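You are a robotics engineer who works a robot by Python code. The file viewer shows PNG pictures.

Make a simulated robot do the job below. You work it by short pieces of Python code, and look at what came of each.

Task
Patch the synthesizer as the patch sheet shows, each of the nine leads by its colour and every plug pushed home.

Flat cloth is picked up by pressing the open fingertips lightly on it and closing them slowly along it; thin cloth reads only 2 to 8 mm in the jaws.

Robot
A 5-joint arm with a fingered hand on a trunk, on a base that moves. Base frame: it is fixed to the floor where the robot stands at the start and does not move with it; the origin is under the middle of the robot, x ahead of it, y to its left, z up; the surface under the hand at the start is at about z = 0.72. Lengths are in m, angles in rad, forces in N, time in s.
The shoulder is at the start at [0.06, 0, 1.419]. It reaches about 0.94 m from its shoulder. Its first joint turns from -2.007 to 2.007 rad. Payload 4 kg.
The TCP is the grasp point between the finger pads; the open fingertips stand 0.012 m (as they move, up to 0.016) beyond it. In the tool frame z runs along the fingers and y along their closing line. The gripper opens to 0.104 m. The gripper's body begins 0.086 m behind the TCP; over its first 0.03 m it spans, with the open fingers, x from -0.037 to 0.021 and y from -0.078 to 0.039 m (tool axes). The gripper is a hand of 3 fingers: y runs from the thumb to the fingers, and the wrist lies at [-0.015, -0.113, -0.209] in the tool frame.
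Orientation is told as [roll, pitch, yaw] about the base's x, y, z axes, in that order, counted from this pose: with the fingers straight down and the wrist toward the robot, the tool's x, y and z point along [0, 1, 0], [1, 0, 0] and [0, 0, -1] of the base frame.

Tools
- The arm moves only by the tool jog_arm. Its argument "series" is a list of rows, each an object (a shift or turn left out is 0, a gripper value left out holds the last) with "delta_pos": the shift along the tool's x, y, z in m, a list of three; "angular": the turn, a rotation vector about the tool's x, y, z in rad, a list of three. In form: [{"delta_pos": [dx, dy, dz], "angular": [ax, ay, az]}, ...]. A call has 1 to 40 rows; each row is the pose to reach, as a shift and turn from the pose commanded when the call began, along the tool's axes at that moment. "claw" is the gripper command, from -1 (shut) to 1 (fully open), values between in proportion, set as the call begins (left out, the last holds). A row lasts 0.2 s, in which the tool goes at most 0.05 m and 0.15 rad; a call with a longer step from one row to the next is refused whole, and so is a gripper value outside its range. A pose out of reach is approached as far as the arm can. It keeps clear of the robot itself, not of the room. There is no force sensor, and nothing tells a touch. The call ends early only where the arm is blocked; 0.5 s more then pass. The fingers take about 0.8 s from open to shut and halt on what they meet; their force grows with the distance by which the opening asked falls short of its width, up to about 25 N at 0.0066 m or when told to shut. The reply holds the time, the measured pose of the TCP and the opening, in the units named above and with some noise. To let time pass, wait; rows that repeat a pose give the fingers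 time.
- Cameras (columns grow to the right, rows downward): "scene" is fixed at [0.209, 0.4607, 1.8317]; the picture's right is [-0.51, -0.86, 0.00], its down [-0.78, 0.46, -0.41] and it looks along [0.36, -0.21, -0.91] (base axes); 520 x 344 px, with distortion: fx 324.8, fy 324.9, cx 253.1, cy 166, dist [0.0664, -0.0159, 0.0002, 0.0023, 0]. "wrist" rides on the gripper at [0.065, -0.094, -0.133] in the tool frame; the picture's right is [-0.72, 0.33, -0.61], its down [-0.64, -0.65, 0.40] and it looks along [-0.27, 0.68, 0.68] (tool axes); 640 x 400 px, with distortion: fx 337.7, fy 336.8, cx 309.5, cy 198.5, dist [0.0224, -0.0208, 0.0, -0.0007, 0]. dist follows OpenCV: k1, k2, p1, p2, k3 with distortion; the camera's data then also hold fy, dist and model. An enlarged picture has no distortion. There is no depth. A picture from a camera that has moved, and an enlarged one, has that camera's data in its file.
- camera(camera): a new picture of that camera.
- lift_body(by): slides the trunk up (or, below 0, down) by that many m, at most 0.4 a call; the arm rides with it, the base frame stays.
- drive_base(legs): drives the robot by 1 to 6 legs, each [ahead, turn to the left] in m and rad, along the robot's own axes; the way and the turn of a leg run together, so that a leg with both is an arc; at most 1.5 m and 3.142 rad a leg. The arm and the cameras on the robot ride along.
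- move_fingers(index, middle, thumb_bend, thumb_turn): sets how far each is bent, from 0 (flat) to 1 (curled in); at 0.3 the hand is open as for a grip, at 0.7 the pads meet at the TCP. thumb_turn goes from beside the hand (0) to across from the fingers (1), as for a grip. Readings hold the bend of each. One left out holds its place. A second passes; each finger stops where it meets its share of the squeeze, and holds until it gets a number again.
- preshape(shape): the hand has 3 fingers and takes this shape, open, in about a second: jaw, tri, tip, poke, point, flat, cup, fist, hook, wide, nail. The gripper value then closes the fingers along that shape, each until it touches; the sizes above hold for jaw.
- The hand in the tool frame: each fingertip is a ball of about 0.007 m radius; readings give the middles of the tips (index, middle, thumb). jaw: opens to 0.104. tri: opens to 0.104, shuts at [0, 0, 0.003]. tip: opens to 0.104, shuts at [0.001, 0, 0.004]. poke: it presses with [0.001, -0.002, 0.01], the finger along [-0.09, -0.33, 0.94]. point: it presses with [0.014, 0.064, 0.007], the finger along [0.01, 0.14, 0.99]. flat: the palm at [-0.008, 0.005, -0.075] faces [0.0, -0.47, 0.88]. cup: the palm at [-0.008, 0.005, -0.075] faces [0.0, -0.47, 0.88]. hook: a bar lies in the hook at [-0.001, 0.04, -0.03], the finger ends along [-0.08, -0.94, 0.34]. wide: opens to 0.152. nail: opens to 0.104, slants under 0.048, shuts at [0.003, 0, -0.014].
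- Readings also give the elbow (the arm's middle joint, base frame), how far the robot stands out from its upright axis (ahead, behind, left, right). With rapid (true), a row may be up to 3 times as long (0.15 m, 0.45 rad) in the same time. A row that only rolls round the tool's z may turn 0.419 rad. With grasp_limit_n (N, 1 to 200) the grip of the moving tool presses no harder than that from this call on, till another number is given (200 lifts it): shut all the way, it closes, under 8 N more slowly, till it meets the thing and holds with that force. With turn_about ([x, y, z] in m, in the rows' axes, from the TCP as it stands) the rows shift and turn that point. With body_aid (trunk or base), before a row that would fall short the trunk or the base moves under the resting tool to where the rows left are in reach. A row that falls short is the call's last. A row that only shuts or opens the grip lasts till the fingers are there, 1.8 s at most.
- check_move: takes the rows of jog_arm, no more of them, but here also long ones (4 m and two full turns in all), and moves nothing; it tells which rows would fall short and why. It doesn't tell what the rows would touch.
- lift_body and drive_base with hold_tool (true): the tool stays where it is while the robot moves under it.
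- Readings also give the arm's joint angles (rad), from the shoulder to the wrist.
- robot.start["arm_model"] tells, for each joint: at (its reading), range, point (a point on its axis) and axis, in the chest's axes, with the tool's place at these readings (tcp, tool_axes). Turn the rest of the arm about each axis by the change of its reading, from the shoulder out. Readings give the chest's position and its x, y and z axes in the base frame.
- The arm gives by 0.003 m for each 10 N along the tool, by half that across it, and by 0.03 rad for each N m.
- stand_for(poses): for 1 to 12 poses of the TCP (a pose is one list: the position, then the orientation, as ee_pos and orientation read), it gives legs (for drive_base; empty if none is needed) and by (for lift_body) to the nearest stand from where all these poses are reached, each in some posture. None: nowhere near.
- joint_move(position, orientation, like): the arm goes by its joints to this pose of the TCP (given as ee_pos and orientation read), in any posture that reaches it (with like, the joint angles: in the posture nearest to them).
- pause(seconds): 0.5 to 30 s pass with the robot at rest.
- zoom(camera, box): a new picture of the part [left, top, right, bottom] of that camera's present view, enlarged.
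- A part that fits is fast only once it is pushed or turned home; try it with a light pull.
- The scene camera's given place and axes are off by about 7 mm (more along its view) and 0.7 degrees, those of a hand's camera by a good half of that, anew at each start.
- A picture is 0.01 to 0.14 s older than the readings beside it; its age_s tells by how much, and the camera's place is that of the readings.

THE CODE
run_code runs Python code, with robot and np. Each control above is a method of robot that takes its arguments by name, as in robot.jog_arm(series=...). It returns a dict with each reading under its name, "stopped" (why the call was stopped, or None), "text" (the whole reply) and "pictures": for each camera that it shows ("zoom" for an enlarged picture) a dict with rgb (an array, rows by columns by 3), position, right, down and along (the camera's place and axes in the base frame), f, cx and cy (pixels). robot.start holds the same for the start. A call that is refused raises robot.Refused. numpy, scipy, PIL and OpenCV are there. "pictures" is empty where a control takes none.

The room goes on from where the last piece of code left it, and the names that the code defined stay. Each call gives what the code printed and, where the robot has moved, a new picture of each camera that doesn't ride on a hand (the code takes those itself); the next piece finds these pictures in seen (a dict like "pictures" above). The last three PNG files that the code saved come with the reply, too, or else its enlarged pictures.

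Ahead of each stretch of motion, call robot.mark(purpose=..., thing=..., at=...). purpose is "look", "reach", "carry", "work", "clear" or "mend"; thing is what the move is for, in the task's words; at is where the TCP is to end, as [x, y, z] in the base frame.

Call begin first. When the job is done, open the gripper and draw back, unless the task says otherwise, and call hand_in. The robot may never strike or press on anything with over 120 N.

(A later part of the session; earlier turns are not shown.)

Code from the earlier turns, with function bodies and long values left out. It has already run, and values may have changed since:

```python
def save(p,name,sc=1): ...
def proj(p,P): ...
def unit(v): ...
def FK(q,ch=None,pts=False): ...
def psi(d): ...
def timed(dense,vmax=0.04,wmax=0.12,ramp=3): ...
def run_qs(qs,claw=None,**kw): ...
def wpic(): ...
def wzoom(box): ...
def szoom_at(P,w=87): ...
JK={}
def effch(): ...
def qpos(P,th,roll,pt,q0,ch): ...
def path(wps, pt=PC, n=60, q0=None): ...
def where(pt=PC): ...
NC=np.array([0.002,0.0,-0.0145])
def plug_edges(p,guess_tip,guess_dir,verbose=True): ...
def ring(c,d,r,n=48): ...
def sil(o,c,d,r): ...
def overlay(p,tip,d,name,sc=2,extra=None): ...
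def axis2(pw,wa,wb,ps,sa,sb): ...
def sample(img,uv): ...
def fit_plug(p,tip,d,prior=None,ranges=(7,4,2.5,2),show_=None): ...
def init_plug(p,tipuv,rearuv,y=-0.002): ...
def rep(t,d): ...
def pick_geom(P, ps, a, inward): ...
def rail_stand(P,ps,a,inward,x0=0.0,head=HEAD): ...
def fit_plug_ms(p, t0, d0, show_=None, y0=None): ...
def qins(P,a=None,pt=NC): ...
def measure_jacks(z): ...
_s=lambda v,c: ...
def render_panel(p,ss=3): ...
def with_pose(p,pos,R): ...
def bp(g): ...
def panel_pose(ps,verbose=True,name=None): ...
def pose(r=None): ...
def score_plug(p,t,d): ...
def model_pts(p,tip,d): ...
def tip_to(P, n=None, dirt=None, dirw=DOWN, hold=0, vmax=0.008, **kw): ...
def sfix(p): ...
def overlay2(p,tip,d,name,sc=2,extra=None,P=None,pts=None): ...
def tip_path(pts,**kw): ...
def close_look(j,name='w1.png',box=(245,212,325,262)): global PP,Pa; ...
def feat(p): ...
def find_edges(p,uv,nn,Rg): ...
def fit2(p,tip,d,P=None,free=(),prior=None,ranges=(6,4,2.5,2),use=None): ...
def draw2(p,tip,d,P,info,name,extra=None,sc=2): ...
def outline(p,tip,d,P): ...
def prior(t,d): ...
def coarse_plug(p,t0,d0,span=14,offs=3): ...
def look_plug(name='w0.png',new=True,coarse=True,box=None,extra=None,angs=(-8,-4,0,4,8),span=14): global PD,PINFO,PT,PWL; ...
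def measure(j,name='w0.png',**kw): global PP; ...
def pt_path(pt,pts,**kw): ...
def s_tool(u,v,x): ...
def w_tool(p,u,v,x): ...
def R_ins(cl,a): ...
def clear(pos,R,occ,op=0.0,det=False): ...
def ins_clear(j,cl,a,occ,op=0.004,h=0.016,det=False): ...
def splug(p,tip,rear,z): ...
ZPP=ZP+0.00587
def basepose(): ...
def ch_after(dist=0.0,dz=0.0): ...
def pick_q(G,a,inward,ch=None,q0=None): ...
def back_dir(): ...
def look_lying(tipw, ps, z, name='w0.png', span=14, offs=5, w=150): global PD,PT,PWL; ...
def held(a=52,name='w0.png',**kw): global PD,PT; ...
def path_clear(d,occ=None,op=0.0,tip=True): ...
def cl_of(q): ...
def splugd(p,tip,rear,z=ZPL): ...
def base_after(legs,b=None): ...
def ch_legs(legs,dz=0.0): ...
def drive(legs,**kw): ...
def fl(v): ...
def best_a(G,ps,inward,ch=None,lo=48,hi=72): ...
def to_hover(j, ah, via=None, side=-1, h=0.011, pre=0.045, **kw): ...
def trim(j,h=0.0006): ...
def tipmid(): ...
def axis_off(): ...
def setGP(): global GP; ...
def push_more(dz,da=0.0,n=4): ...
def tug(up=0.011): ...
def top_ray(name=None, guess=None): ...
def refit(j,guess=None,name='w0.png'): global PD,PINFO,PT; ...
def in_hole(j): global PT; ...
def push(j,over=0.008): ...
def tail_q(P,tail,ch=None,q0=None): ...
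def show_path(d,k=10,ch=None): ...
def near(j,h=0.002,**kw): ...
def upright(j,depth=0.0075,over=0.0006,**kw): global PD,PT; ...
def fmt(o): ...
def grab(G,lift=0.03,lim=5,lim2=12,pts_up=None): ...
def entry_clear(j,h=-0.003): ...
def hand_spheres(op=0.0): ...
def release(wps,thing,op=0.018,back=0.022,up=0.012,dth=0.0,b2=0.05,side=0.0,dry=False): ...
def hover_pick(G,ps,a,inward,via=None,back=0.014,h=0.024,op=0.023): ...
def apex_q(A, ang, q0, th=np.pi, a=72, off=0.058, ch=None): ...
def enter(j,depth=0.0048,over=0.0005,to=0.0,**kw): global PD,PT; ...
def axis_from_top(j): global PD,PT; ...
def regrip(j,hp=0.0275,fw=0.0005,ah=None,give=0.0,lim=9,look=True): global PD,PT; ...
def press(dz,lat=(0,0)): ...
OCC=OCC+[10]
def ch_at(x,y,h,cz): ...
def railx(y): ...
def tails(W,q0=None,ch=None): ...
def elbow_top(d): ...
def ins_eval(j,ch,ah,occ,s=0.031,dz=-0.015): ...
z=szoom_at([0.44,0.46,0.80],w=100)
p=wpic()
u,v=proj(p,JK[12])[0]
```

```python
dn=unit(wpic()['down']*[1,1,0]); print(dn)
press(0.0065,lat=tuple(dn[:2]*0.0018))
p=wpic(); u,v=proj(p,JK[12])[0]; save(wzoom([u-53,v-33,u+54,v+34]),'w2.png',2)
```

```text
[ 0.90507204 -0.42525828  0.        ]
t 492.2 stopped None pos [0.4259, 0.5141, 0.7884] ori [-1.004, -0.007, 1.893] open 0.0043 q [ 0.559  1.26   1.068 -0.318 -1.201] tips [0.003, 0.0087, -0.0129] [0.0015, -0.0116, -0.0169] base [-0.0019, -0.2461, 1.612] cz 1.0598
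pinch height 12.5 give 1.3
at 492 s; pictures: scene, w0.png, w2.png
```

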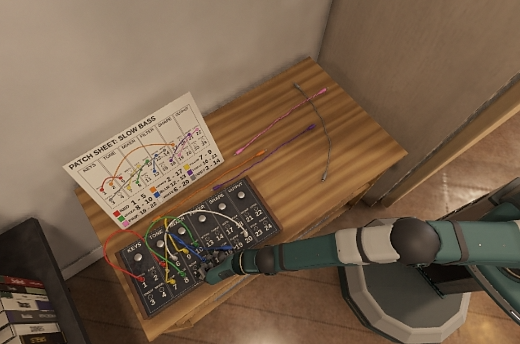

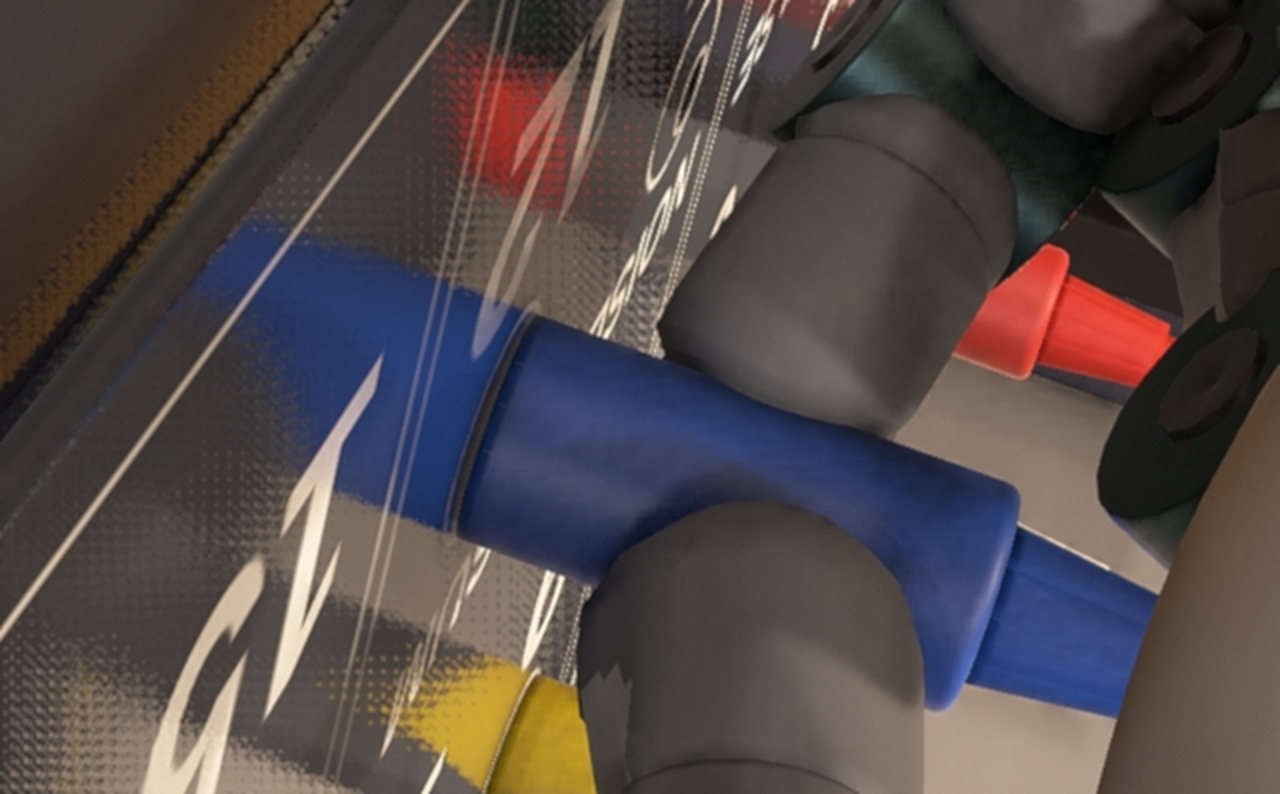

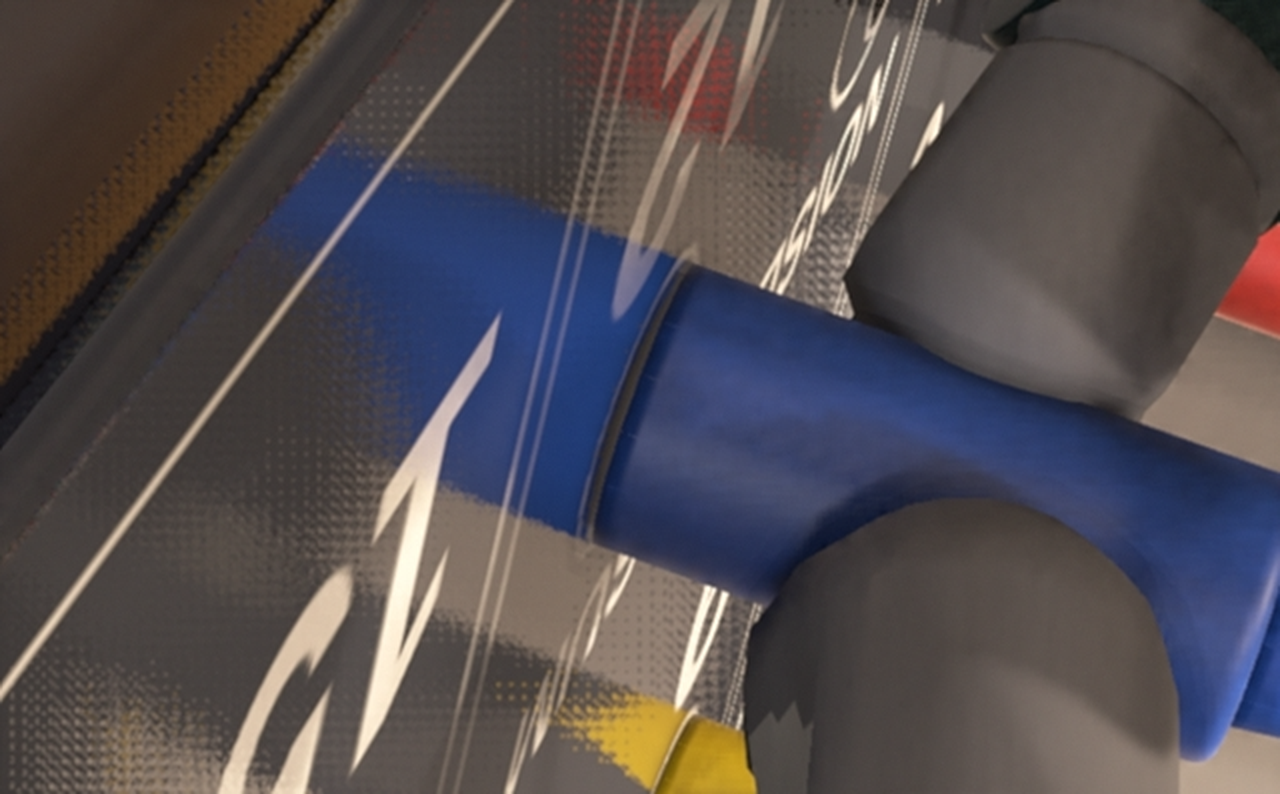

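```python
press(0.0028,lat=(-0.0005,-0.001))
p=wpic(); u,v=proj(p,JK[12])[0]; save(wzoom([u-53,v-33,u+54,v+34]),'w2.png',2)
```

```text
t 493.7 stopped None pos [0.4269, 0.5126, 0.7878] ori [-1.007, -0.009, 1.893] open 0.0046 q [ 0.559  1.264  1.07  -0.325 -1.199] tips [0.0028, 0.0091, -0.013] [0.0001, -0.0118, -0.016] base [-0.0019, -0.2461, 1.612] cz 1.0598
pinch height 11.9 give 2.2
at 494 s; pictures: scene, w0.png, w2.png
```

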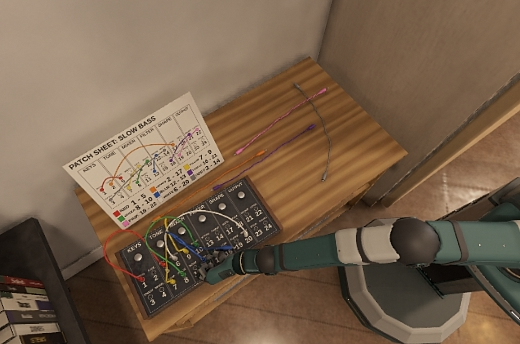

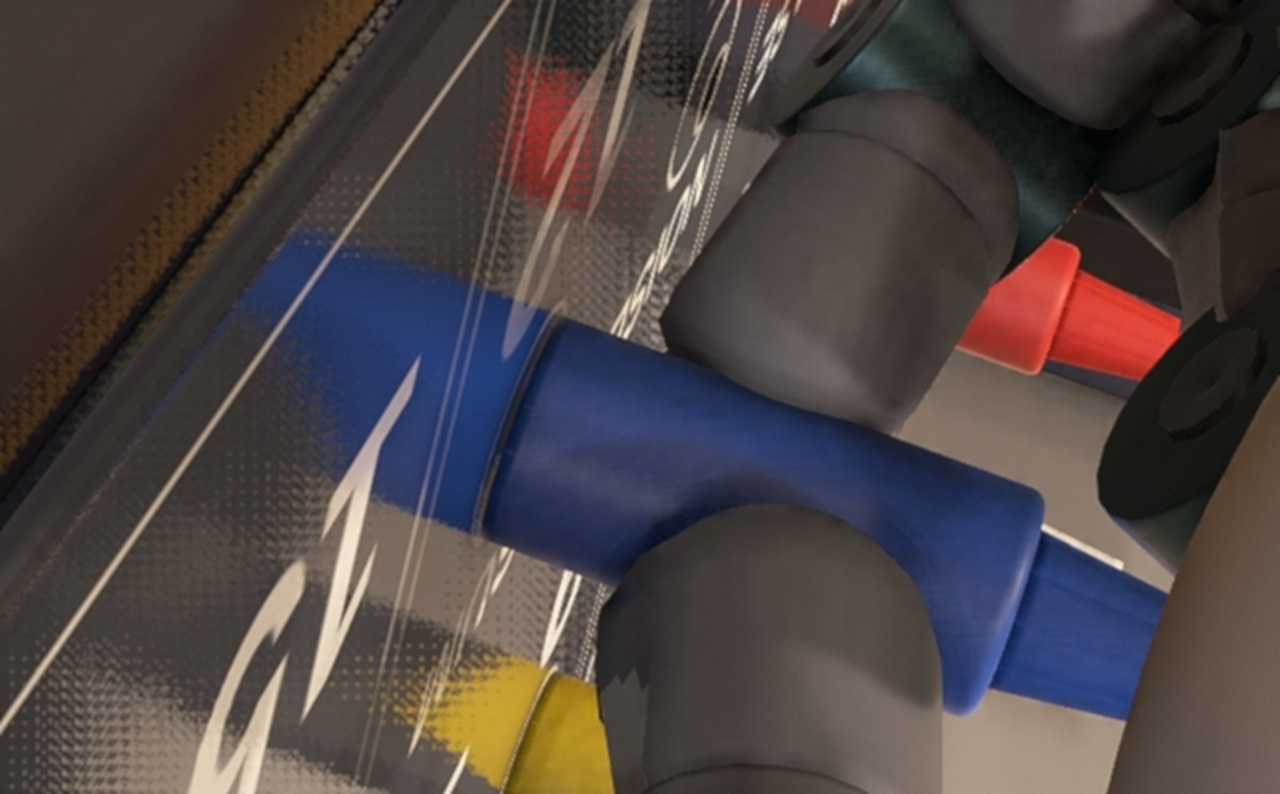

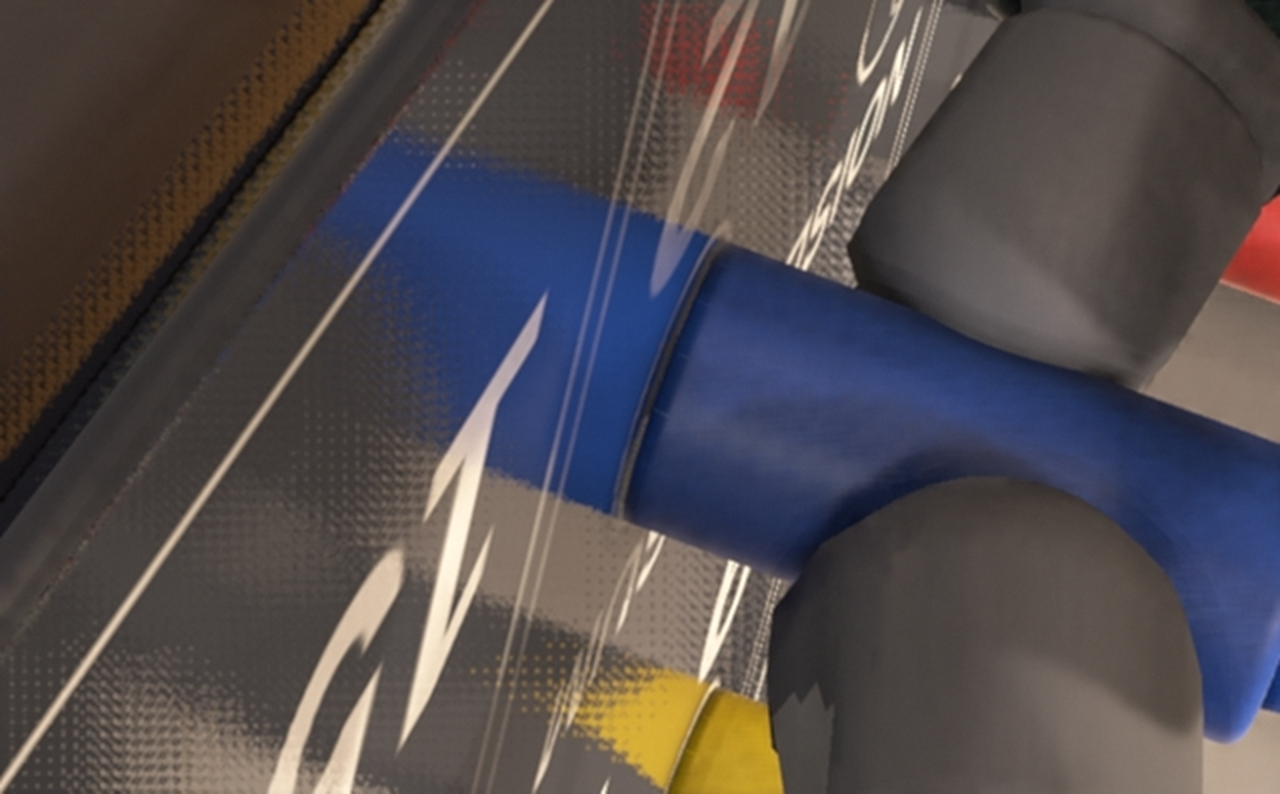

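```python
def tug2(j,give,pull=0.004):
    p0=where(NC)
    pt_path(NC,[p0+[0,0,h] for h in (give*0.7,give*0.95,give+pull*0.5,give+pull)],grasp_limit_n=2)
    print('rose %.1f mm'%((where(NC)[2]-p0[2])*1e3)); seat_pic(j)
def seat_pic(j,name='w2.png'):
    p=wpic(); u,v=proj(p,JK[j])[0]; save(wzoom([u-43,v-30,u+64,v+37]),name,2)
tug2(12,0.012)
```

```text
t 495.0 stopped None pos [0.4255, 0.5118, 0.7906] ori [-0.997, 0.003, 1.892] open 0.0054 q [ 0.559  1.244  1.086 -0.309 -1.203] tips [0.0028, 0.0091, -0.013] [0.0023, -0.0122, -0.0161] base [-0.0019, -0.2461, 1.612] cz 1.0597
rose 2.9 mm
at 495 s; pictures: scene, w2.png
```

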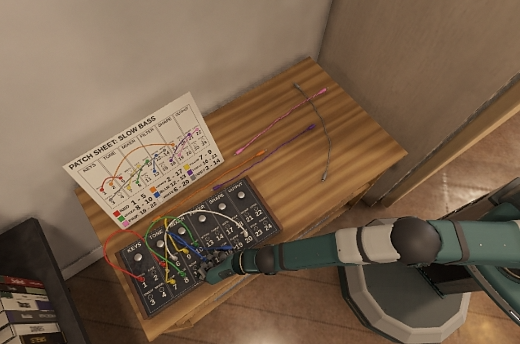

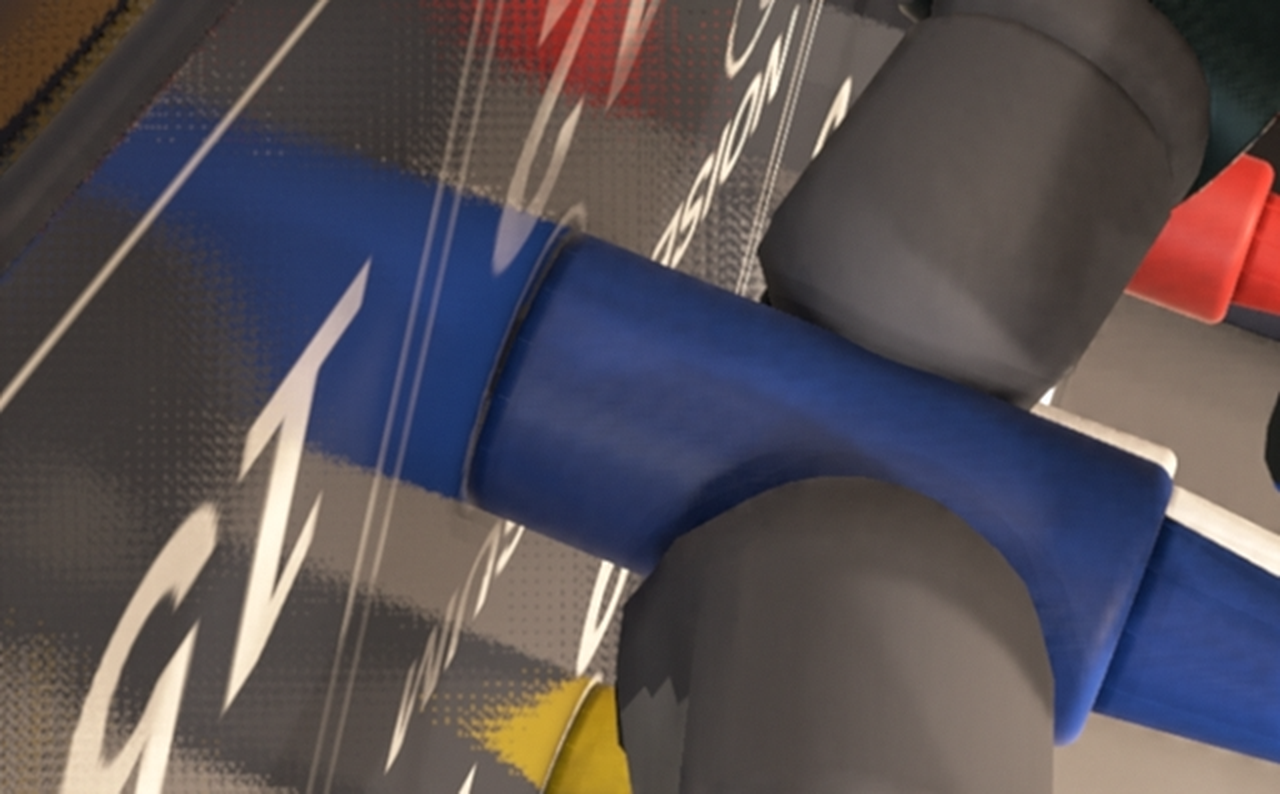

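```python
OCC=OCC+[12]
wps=[(np.array([0.365,0.44,0.90]),2.7,-1.15),(np.array([0.37,0.385,0.93]),np.pi,-1.1)]
release(wps,'blue',dry=True)
release(wps,'blue plug in jack 12')
z=szoom_at([0.42,0.43,ZPP],w=60); save(z,'s1.png',2); ZZ=z
```

```text
Traceback (most recent call last):
  File "code217", line 3, in <module>
    release(wps,'blue',dry=True)
    ~~~~~~~^^^^^^^^^^^^^^^^^^^^^
  File "code147", line 18, in release
    d=path([(p0+b*back+sd+[0,0,up],th0+dth,ro0+dth*0.6),(p0+b*b2+sd+[0,0,0.06],th0+0.2+2.5*dth,ro0-0.03+1.5*dth)]+wps,pt=NC,n=90)
  File "code17", line 48, in path
    if e>1e-3 or (q<LO).any() or (q>HI).any(): raise RuntimeError('path %.4f %s %s'%(e,np.round(x,3),np.round(q,3)))
                                               ^^^^^^^^^^^^^^^^^^^^^^^^^^^^^^^^^^^^^^^^^^^^^^^^^^^^^^^^^^^^^^^^^^^^^
RuntimeError: path 0.0018 [ 0.368  0.398  0.924  3.039 -1.109] [ 0.585  1.334  0.215  1.49  -1.109]
at 495 s; pictures: none, as the robot has not moved
```

```python
wps=[(np.array([0.365,0.43,0.905]),2.55,-1.15),(np.array([0.36,0.33,0.94]),np.pi,-1.1)]
release(wps,'blue plug in jack 12')
z=szoom_at([0.42,0.43,ZPP],w=60); save(z,'s1.png',2); ZZ=z
```

```text
least room {12: 1.5, 'panel': 7.5}
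t 498.9 stopped None pos [0.3659, 0.3214, 0.928] ori [-0.002, 0.644, 2.077] open 0.0188 q [ 0.63   0.981  0.848  1.311 -1.096] tips [0.0017, 0.0167, -0.0128] [0.003, -0.0174, -0.0149] base [-0.0019, -0.2461, 1.612] cz 1.0598
at 499 s; pictures: scene, s1.png
```

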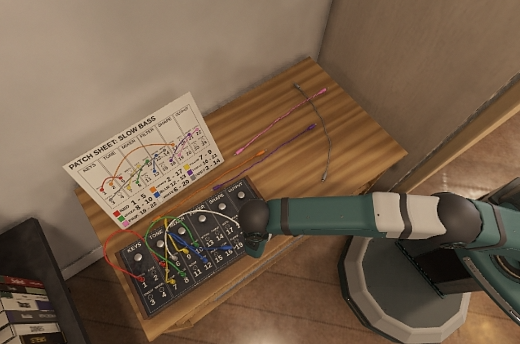

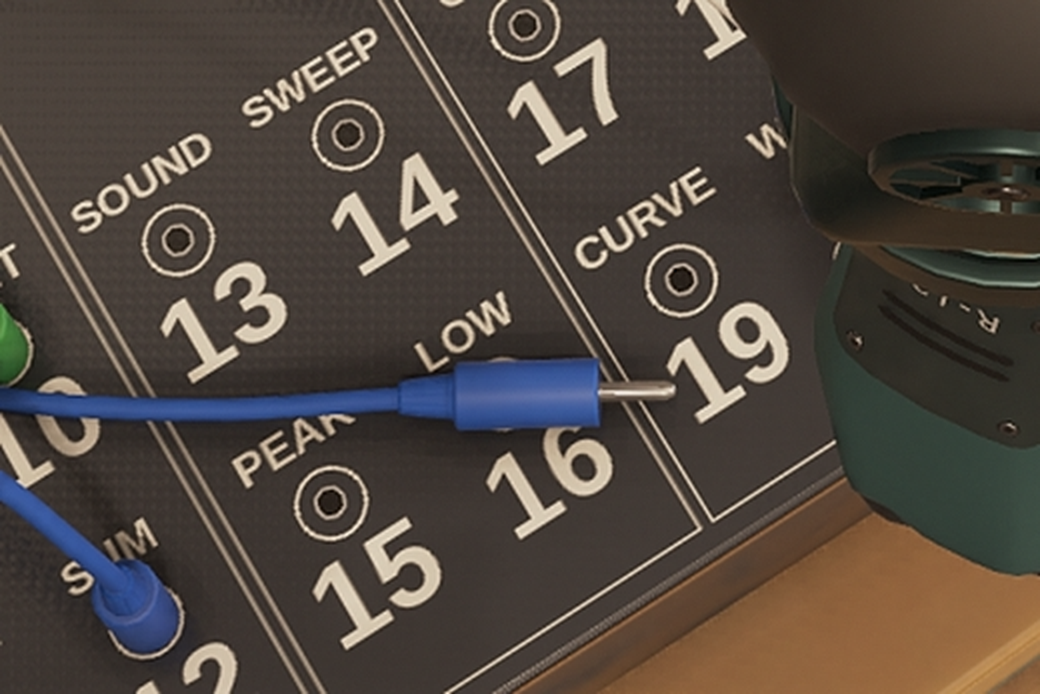

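```python
T2,PS2=splug(ZZ,(676,390),(399,399),ZPP); G2=T2-0.0315*psi(PS2); print(G2)
for y in (0.24,0.28,0.32,0.36):
    ch=ch_at(-0.002-(y+0.246)*0.041,y,1.612,1.06); o=[]
    for a in (54,58,62):
        q,e,p_=pick_q(G2+[0,0,0.0015],a,True,ch); p,R=FK(q,ch); print(y,a,np.round(q,2),'e %.3f psi %.1f'%(e,p_),fmt(clear(p,R,OCC,0.019,True)))
```

```text
tip [0.4022 0.4074 0.7877] psi -119.2 len 0.0500
[0.41758174 0.43489393 0.78767   ]
0.24 54 [ 1.25  1.23  1.04  1.74 -2.26] e 0.000 psi -107.1 {12: 15.6, 'panel': -0.3}
0.24 58 [ 1.25  1.19  1.11  1.67 -2.34] e 0.000 psi -104.3 {'panel': -0.4}
0.24 62 [ 1.25  1.15  1.16  1.62 -2.42] e 0.000 psi -101.2 {'panel': -0.5}
0.28 54 [ 1.33  1.21  1.1   1.71 -2.26] e 0.000 psi -111.9 {12: 12.4, 'panel': -0.3}
0.28 58 [ 1.33  1.16  1.16  1.65 -2.34] e 0.000 psi -109.2 {12: 18.3, 'panel': -0.4}
0.28 62 [ 1.33  1.12  1.22  1.59 -2.42] e 0.000 psi -106.0 {'panel': -0.5}
0.32 54 [ 1.42  1.19  1.13  1.69 -2.26] e 0.000 psi -117.0 {12: 10.0, 'panel': -0.3}
0.32 58 [ 1.42  1.15  1.19  1.63 -2.34] e 0.000 psi -114.2 {12: 15.5, 'panel': -0.4}
0.32 62 [ 1.42  1.11  1.25  1.57 -2.42] e 0.000 psi -111.1 {'panel': -0.5}
0.36 54 [ 1.51  1.19  1.14  1.68 -2.26] e 0.000 psi -122.1 {12: 8.7, 'panel': -0.3}
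0.36 58 [ 1.51  1.14  1.2   1.62 -2.34] e 0.000 psi -119.3 {12: 13.4, 'panel': -0.4}
0.36 62 [ 1.51  1.11  1.25  1.57 -2.42] e 0.000 psi -116.2 {12: 18.6, 'panel': -0.5}
at 499 s; pictures: none, as the robot has not moved
```

```python
robot.mark(purpose='reach',thing="blue lead's free plug",at=fl(G2))
drive([[0.595,0.0]],hold_tool=True)
for a in (55,57,59):
    q,e,p_=pick_q(G2,a,True); print(a,np.round(q,2),'e %.3f psi %.1f'%(e,p_))
print(where(NC))
```

```text
t 511.3 stopped None pos [0.3621, 0.3369, 0.9276] ori [-0.002, 0.648, 2.094] open 0.0188 q [ 1.738  0.222  2.119  0.798 -2.204] tips [0.0017, 0.0167, -0.0128] [0.003, -0.0174, -0.0149] base [-0.0319, 0.3626, 1.629] cz 1.0612
55 [ 1.52  1.2   1.12  1.68 -2.28] e 0.000 psi -121.0
57 [ 1.52  1.17  1.15  1.65 -2.32] e 0.000 psi -119.6
59 [ 1.52  1.15  1.18  1.63 -2.36] e 0.000 psi -118.2
[0.3559706  0.34346536 0.93915753]
at 511 s; pictures: scene
```

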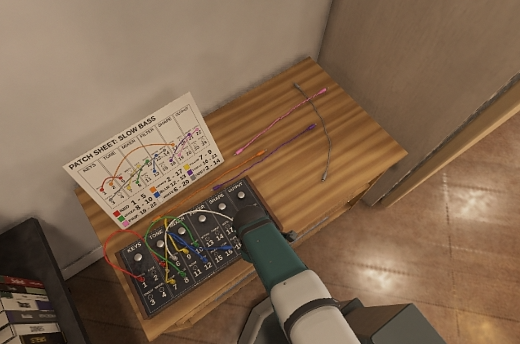

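```python
hover_pick(G2,PS2,57,True,via=[(np.array([0.39,0.40,0.915]),3.55,-2.27)],back=0.008,op=0.019)
PP=[wzoom([120,230,390,399]),wzoom([330,240,586,400])]; panel_pose(PP)
r_=look_lying(T2,PS2,ZPP)
save(wpic(),'w1.png',2)
```

```text
least clearance (np.float64(0.0199), 12, 59) lowest tip 0.0313
hand psi -118.8
t 513.9 stopped None pos [0.4193, 0.4366, 0.7988] ori [0.575, -0.002, 2.638] open 0.0188 q [ 1.51   1.134  1.152  1.693 -2.323] tips [0.0017, 0.0167, -0.0128] [0.0019, -0.0187, -0.0149] base [-0.0319, 0.3625, 1.629] cz 1.0612
panel: n 290 in 284 med 0.19 dx [-0.1  0.4 -0.3  0.5  0.6  0.2] sd [0.01 0.01 0.02 0.44 0.57 0.19]
tip [ 0.022  -0.0015  0.0258] a 56.4 yaw 0.9 tau -12.2 rb 5.96 [30, 19, 17, 0, 1, 6, 6, 6] alts [(56, -12.3, 0.2), (55, -12.4, 0.1), (53, -13.9, 1.2), (52, -13.9, 1.2), (50, -6.0, -4.0)]
free fit: centre [0.4163 0.4308 0.789 ] psi -119.8 pitch -0.7 | on plane [0.4155 0.431  0.7877] psi -119.4
at 514 s; pictures: scene, w0.png, w1.png
```

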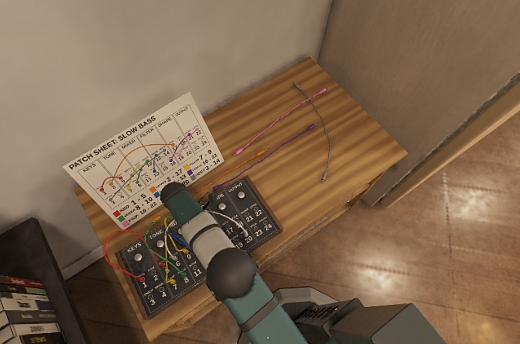

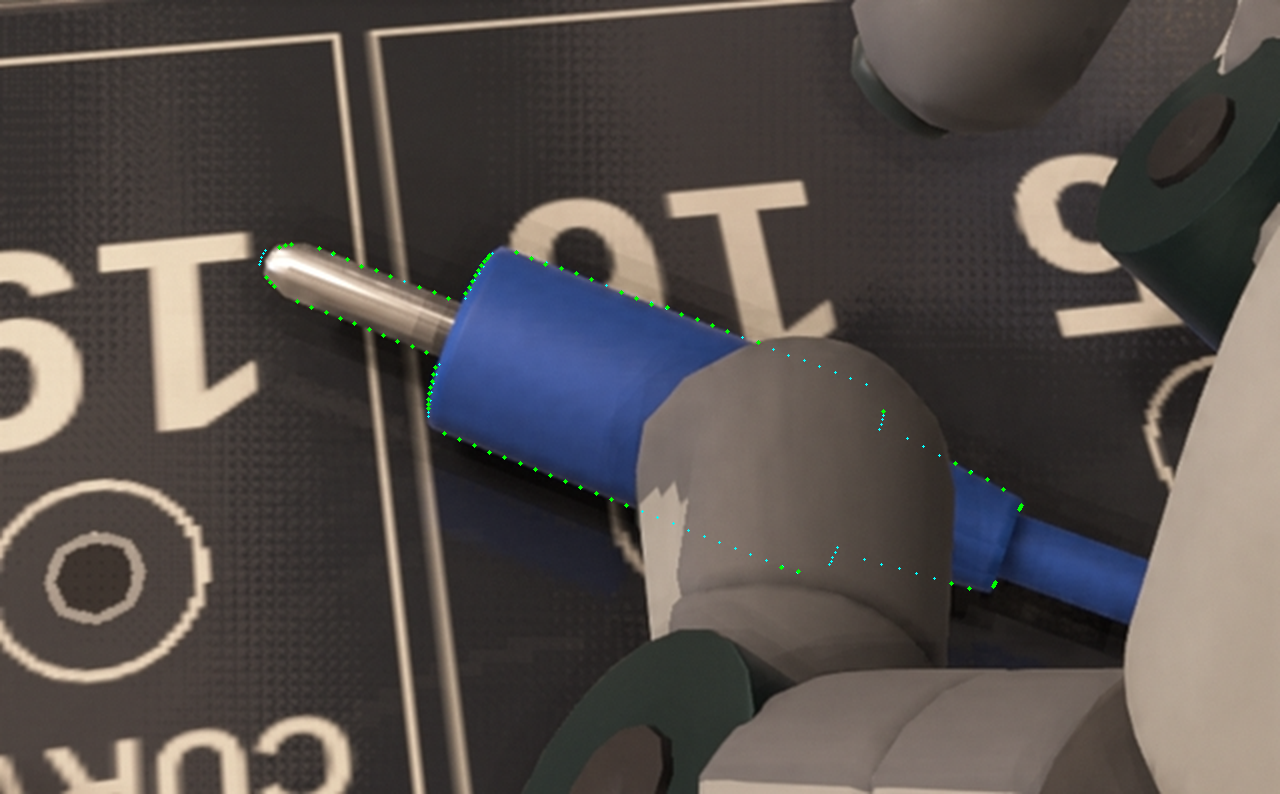

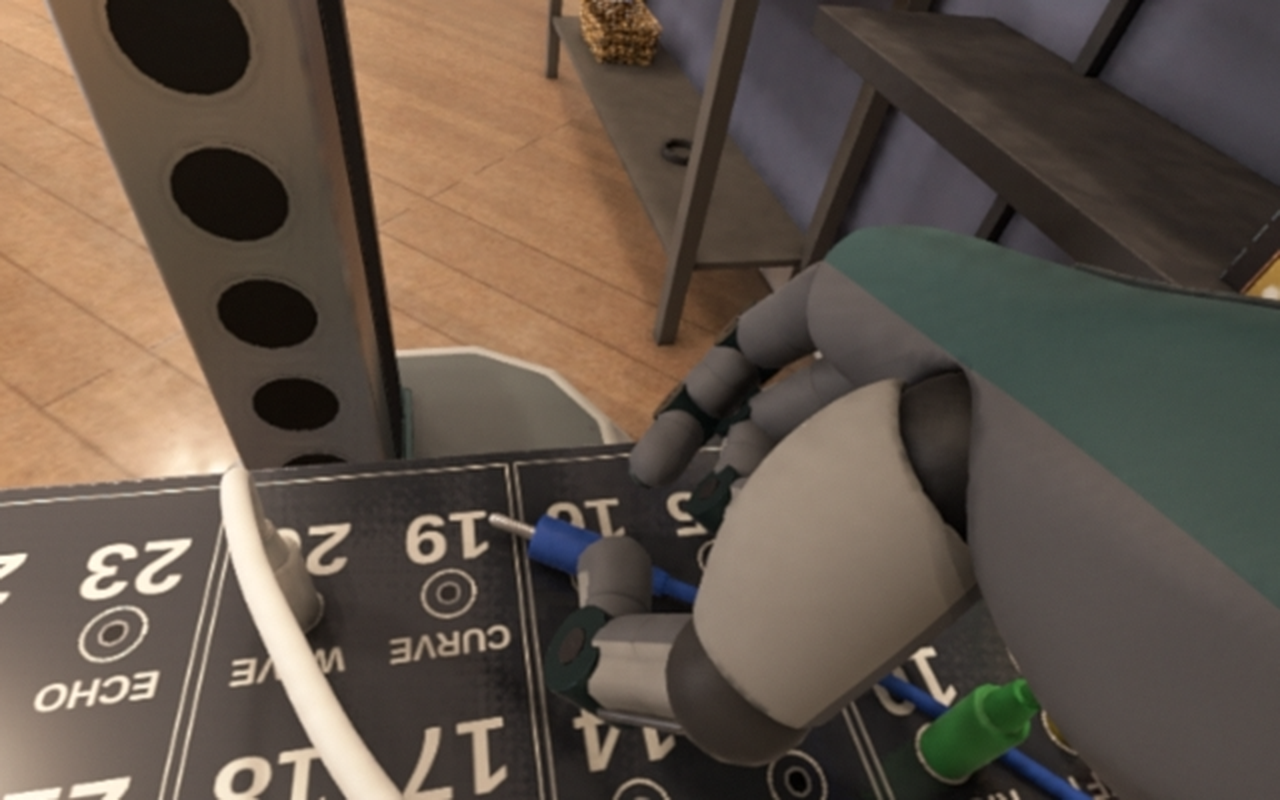

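```python
G=r_[0]-0.0315*psi(r_[1])+psi(r_[1]-90)*0.0012; G[2]=ZPP+0.0001; print(G)
grab(G,lift=0.025)
held(a=57)
save(wpic(),'w1.png',2)
```

```text
[0.41664798 0.43551464 0.78777   ]
t 514.9 stopped None pos [0.4156, 0.4298, 0.7747] ori [0.574, -0.002, 2.621] open 0.0188 q [ 1.522  1.175  1.147  1.658 -2.321] tips [0.0017, 0.0167, -0.0128] [0.0023, -0.0179, -0.014] base [-0.0319, 0.3625, 1.629] cz 1.0612
down at [0.4187 0.4352 0.788 ]
t 516.4 stopped None pos [0.4156, 0.4298, 0.7747] ori [0.574, -0.002, 2.621] open 0.0078 q [ 1.522  1.175  1.148  1.658 -2.321] tips [0.0031, 0.0087, -0.014] [0.0015, -0.0126, -0.0166] base [-0.0319, 0.3625, 1.629] cz 1.0612
t 517.7 stopped None pos [0.4166, 0.4311, 0.7991] ori [0.574, -0.002, 2.623] open 0.0051 q [ 1.52   1.124  1.171  1.684 -2.321] tips [0.0039, 0.0095, -0.0136] [0.0038, -0.0127, -0.015] base [-0.0319, 0.3625, 1.629] cz 1.0612
tip [ 0.0301 -0.0051  0.0005] a 63.0 yaw -4.5 tau -2.4 rb 5.97 [23, 18, 20, 0, 10, 3, 13, 3] alts [(60, -2.4, -0.4), (60, -2.4, -0.3), (60, -2.4, -0.3), (59, -2.2, -0.4), (39, -14.9, 8.6)]
pinch to tip 31.9 mm, axis off the pinch [-0.3 -0.5  0.5]
at 518 s; pictures: scene, w0.png, w1.png
```

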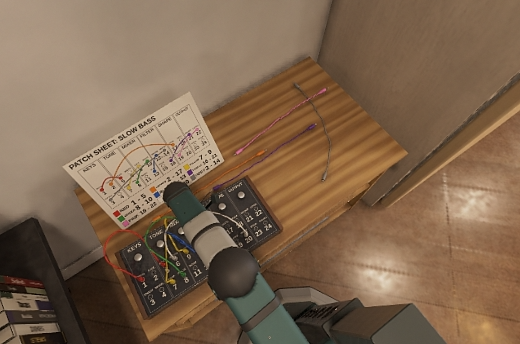

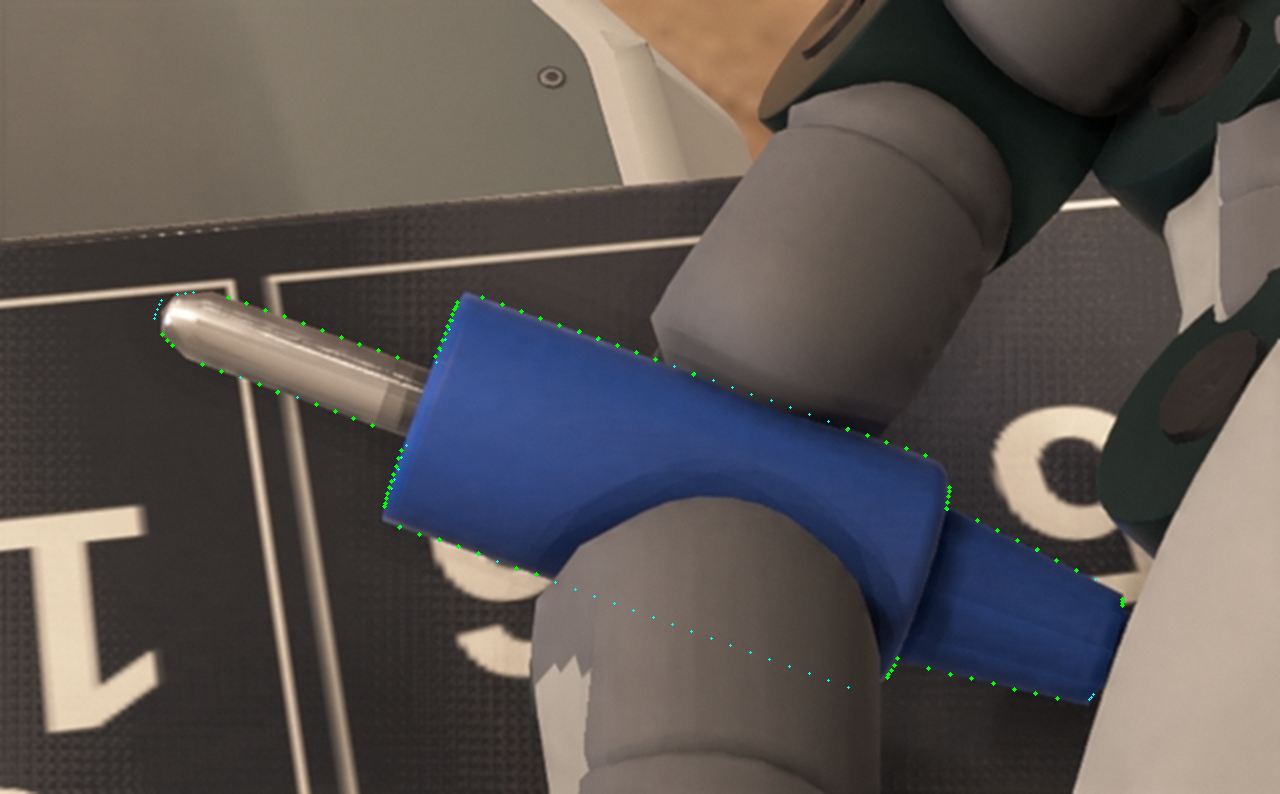

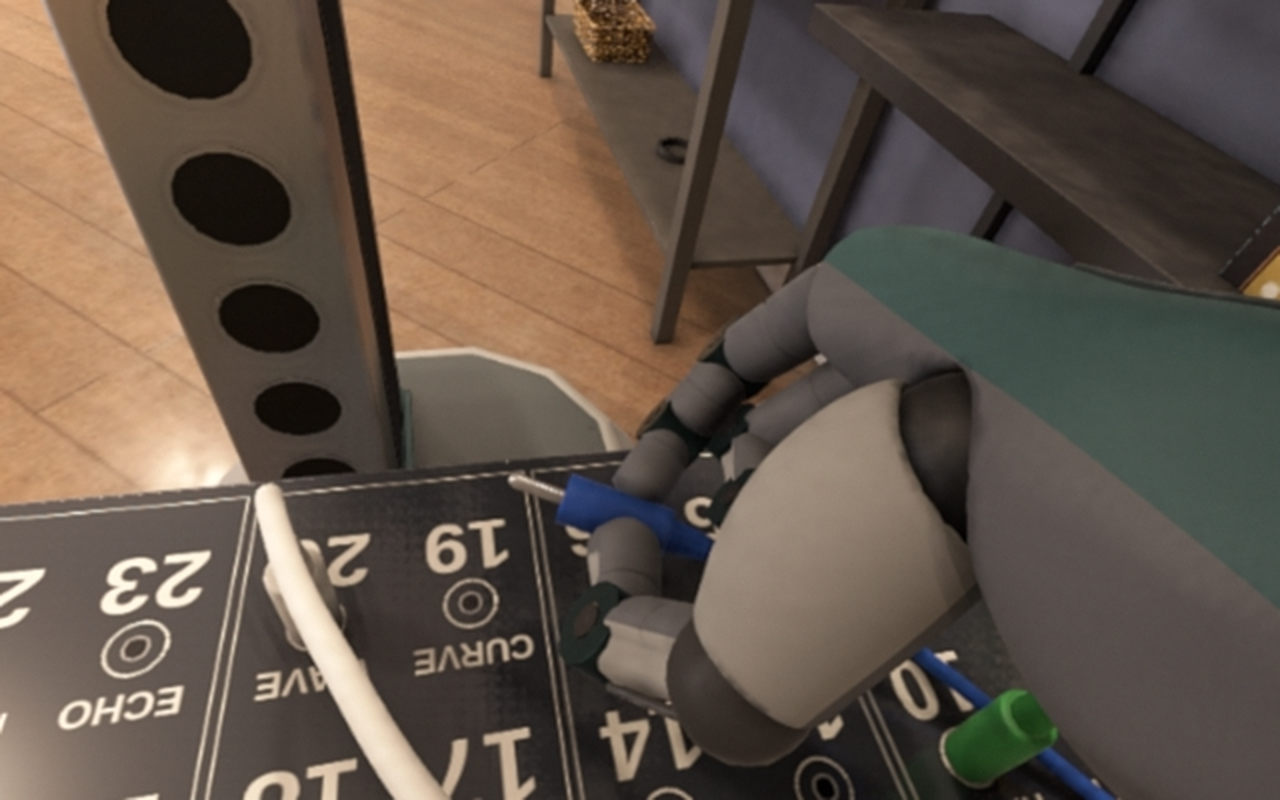

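```python
robot.mark(purpose='carry',thing="blue lead's second plug to jack 13",at=fl(JK[13]+[0,0,0.03]))
via=[(np.array([0.425,0.43,0.87]),3.75,-2.2),(np.array([0.445,0.44,0.945]),3.35,-1.7),(np.array([0.46,0.455,0.975]),np.pi,-1.15)]
d=path(via,pt=NC); path_clear(d); show_path(d,12)
legs=[[0.185,-0.03]]; print(base_after(legs),qpos(via[-1][0],np.pi,-1.5,NC,d[-1],ch_legs(legs)))
run_qs(timed(d))
drive(legs,hold_tool=True)
z=szoom_at([0.48,0.5,0.86],w=130); save(z,'s1.png',2)
save(wpic(),'w1.png',2); look_plug(); print(axis_off())
```

```text
least clearance (np.float64(0.0229), 'panel', 0) lowest tip 0.0519
[0.42  0.436 0.812] tail [ 0.42  0.9  -0.1 ] [ 1.52  1.12  1.17  1.68 -2.32] th 3.98
[0.424 0.43  0.866] tail [ 0.52  0.85 -0.04] [ 1.53  0.89  1.37  1.51 -2.21] th 3.77
[0.433 0.433 0.908] tail [0.66 0.75 0.02] [ 1.53  0.72  1.49  1.35 -2.02] th 3.56
[0.443 0.439 0.94 ] tail [0.81 0.58 0.11] [ 1.52  0.6   1.56  1.22 -1.75] th 3.38
[0.452 0.446 0.962] tail [0.92 0.33 0.22] [ 1.52  0.53  1.59  1.12 -1.46] th 3.24
[0.46  0.455 0.975] tail [0.95 0.04 0.31] [ 1.52  0.49  1.6   1.05 -1.15] th 3.14
[-0.03988989  0.54732044  1.599     ] (array([ 1.83908614,  0.54133254,  1.51672889,  1.08353123, -1.5       ]), np.float64(3.599576192669929e-11))
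t 521.1 stopped None pos [0.4565, 0.4458, 0.9639] ori [-0.004, 0.645, 1.259] open 0.0054 q [ 1.518  0.482  1.609  1.047 -1.148] tips [0.0035, 0.0082, -0.0135] [0.0027, -0.0135, -0.014] base [-0.0319, 0.3625, 1.629] cz 1.0612
t 525.7 stopped None pos [0.456, 0.4502, 0.9641] ori [-0.003, 0.646, 1.258] open 0.0048 q [ 1.84   0.534  1.527  1.079 -1.497] tips [0.0031, 0.0084, -0.0127] [0.0038, -0.0129, -0.0146] base [-0.0381, 0.5498, 1.598] cz 1.0601
tip [ 0.0297 -0.002   0.0025] a 60.5 yaw 1.7 tau -8.1 rb 5.94 [20, 11, 19, 0, 3, 4, 13, 6] alts [(41, -9.1, 0.0), (36, -6.8, -2.4), (35, -12.2, 0.4), (34, -12.1, 0.4), (32, 1.7, -6.6)]
(np.float64(0.03076363696607511), array([-0.00055664, -0.00062947,  0.00102076]))
at 526 s; pictures: scene, s1.png, w1.png, w0.png
```

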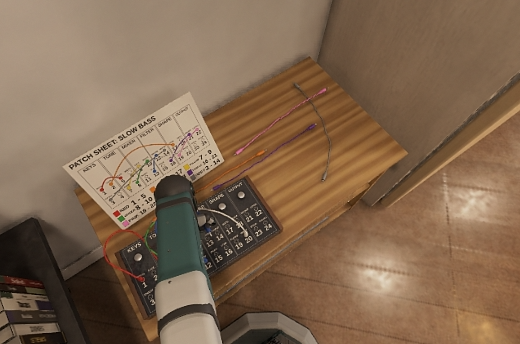

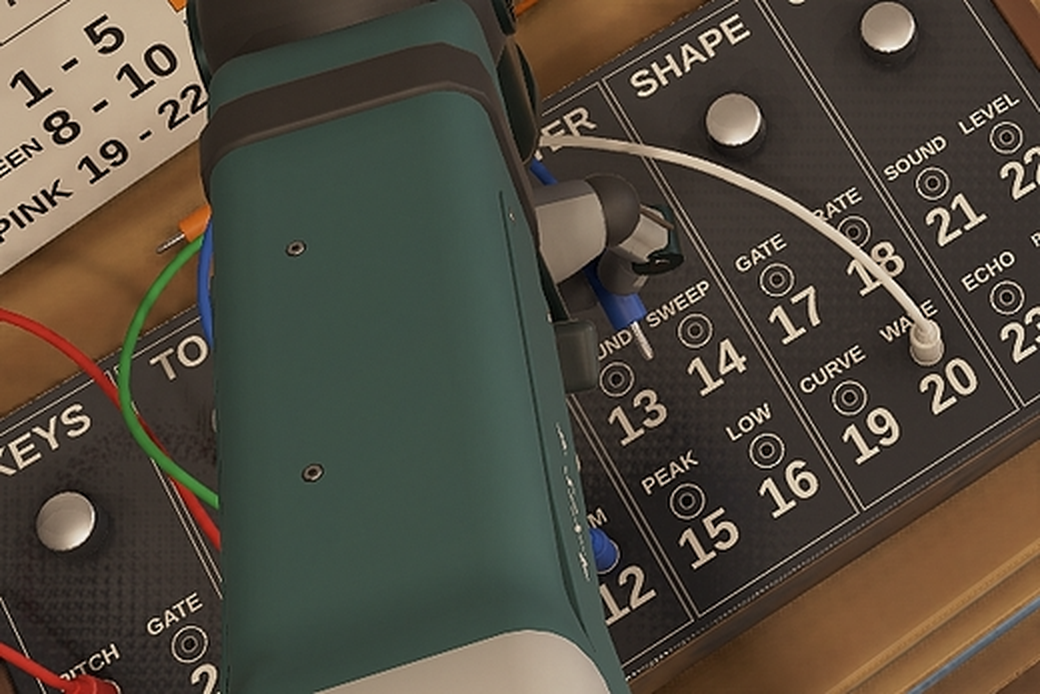

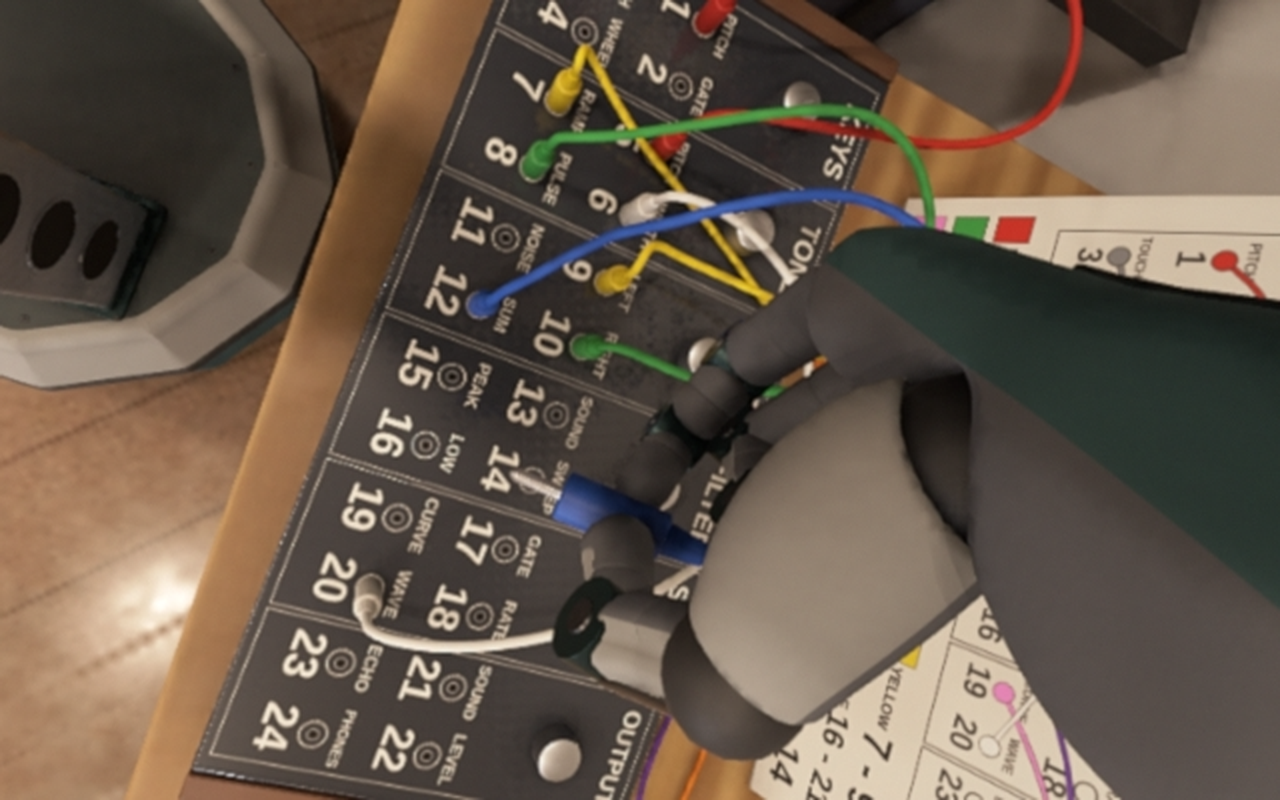

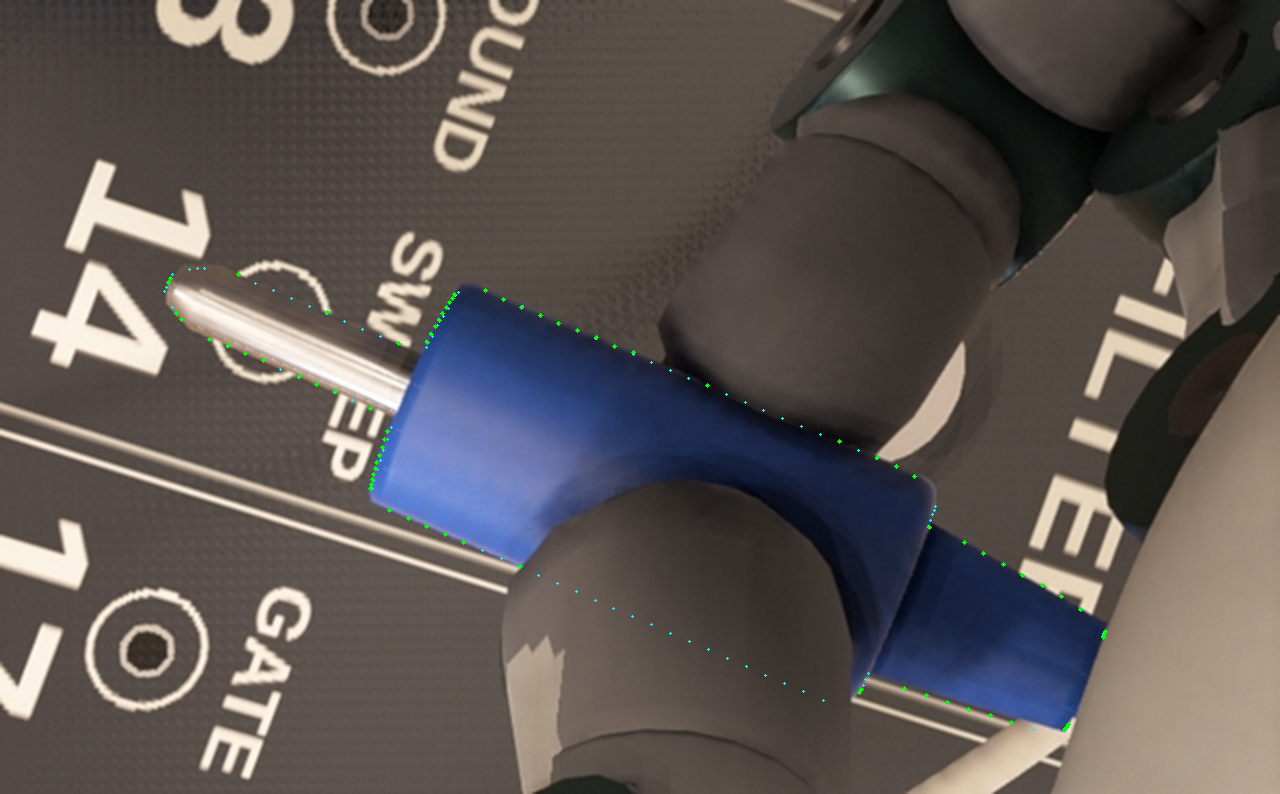

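```python
print(ins_eval(13,effch(),50,OCC))
e=to_hover(13,50,via=[(np.array([0.468,0.452,0.92]),2.6,-1.28)])
print(axis_off()); entry_clear(13)
save(wpic(),'w1.png',2)
```

```text
ah 50 q [ 1.82  0.76  2.22 -0.87 -1.1 ] e 0.000 cl 32.8 {9: 9.8, 10: 6.7, 12: 9.8, 'panel': 7.3} open {9: 9.8, 10: 8.5, 12: 10.0, 'panel': 7.3}
least clearance (np.float64(0.0221), 10, 59) lowest tip 0.0110
cl 31.9
t 528.4 stopped None pos [0.4847, 0.4521, 0.8162] ori [-0.872, 0.001, 0.552] open 0.0041 q [ 1.841  0.682  2.236 -0.808 -1.103] tips [0.004, 0.0078, -0.013] [0.0023, -0.0124, -0.0151] base [-0.0381, 0.5497, 1.598] cz 1.0601
panel: n 470 in 450 med 0.14 dx [ 1.9 -0.9  1.2 -0.5  1.3 -2.8] sd [0.01 0.01 0.01 0.14 0.18 0.14]
tip [ 0.0309 -0.004   0.0002] a 66.5 yaw -2.0 tau -1.2 rb 5.91 [26, 15, 20, 0, 2, 6, 14, 6] alts [(58, -1.5, 0.4), (58, -1.4, 0.4), (57, -1.4, 0.5), (57, -2.0, 0.6), (57, -1.9, 0.6)]
tip - jack [-2.42 -5.31 12.33] axis [-0.179  0.223 -0.958] tilt 16.6
(np.float64(0.031166337585367538), array([-0.0008412 , -0.00055067,  0.0018884 ]))
at entry {10: 15.6, 'panel': 19.9}
seated {9: 9.2, 10: 8.3, 12: 8.3, 'panel': 7.2}
at 529 s; pictures: scene, w0.png, w1.png
```

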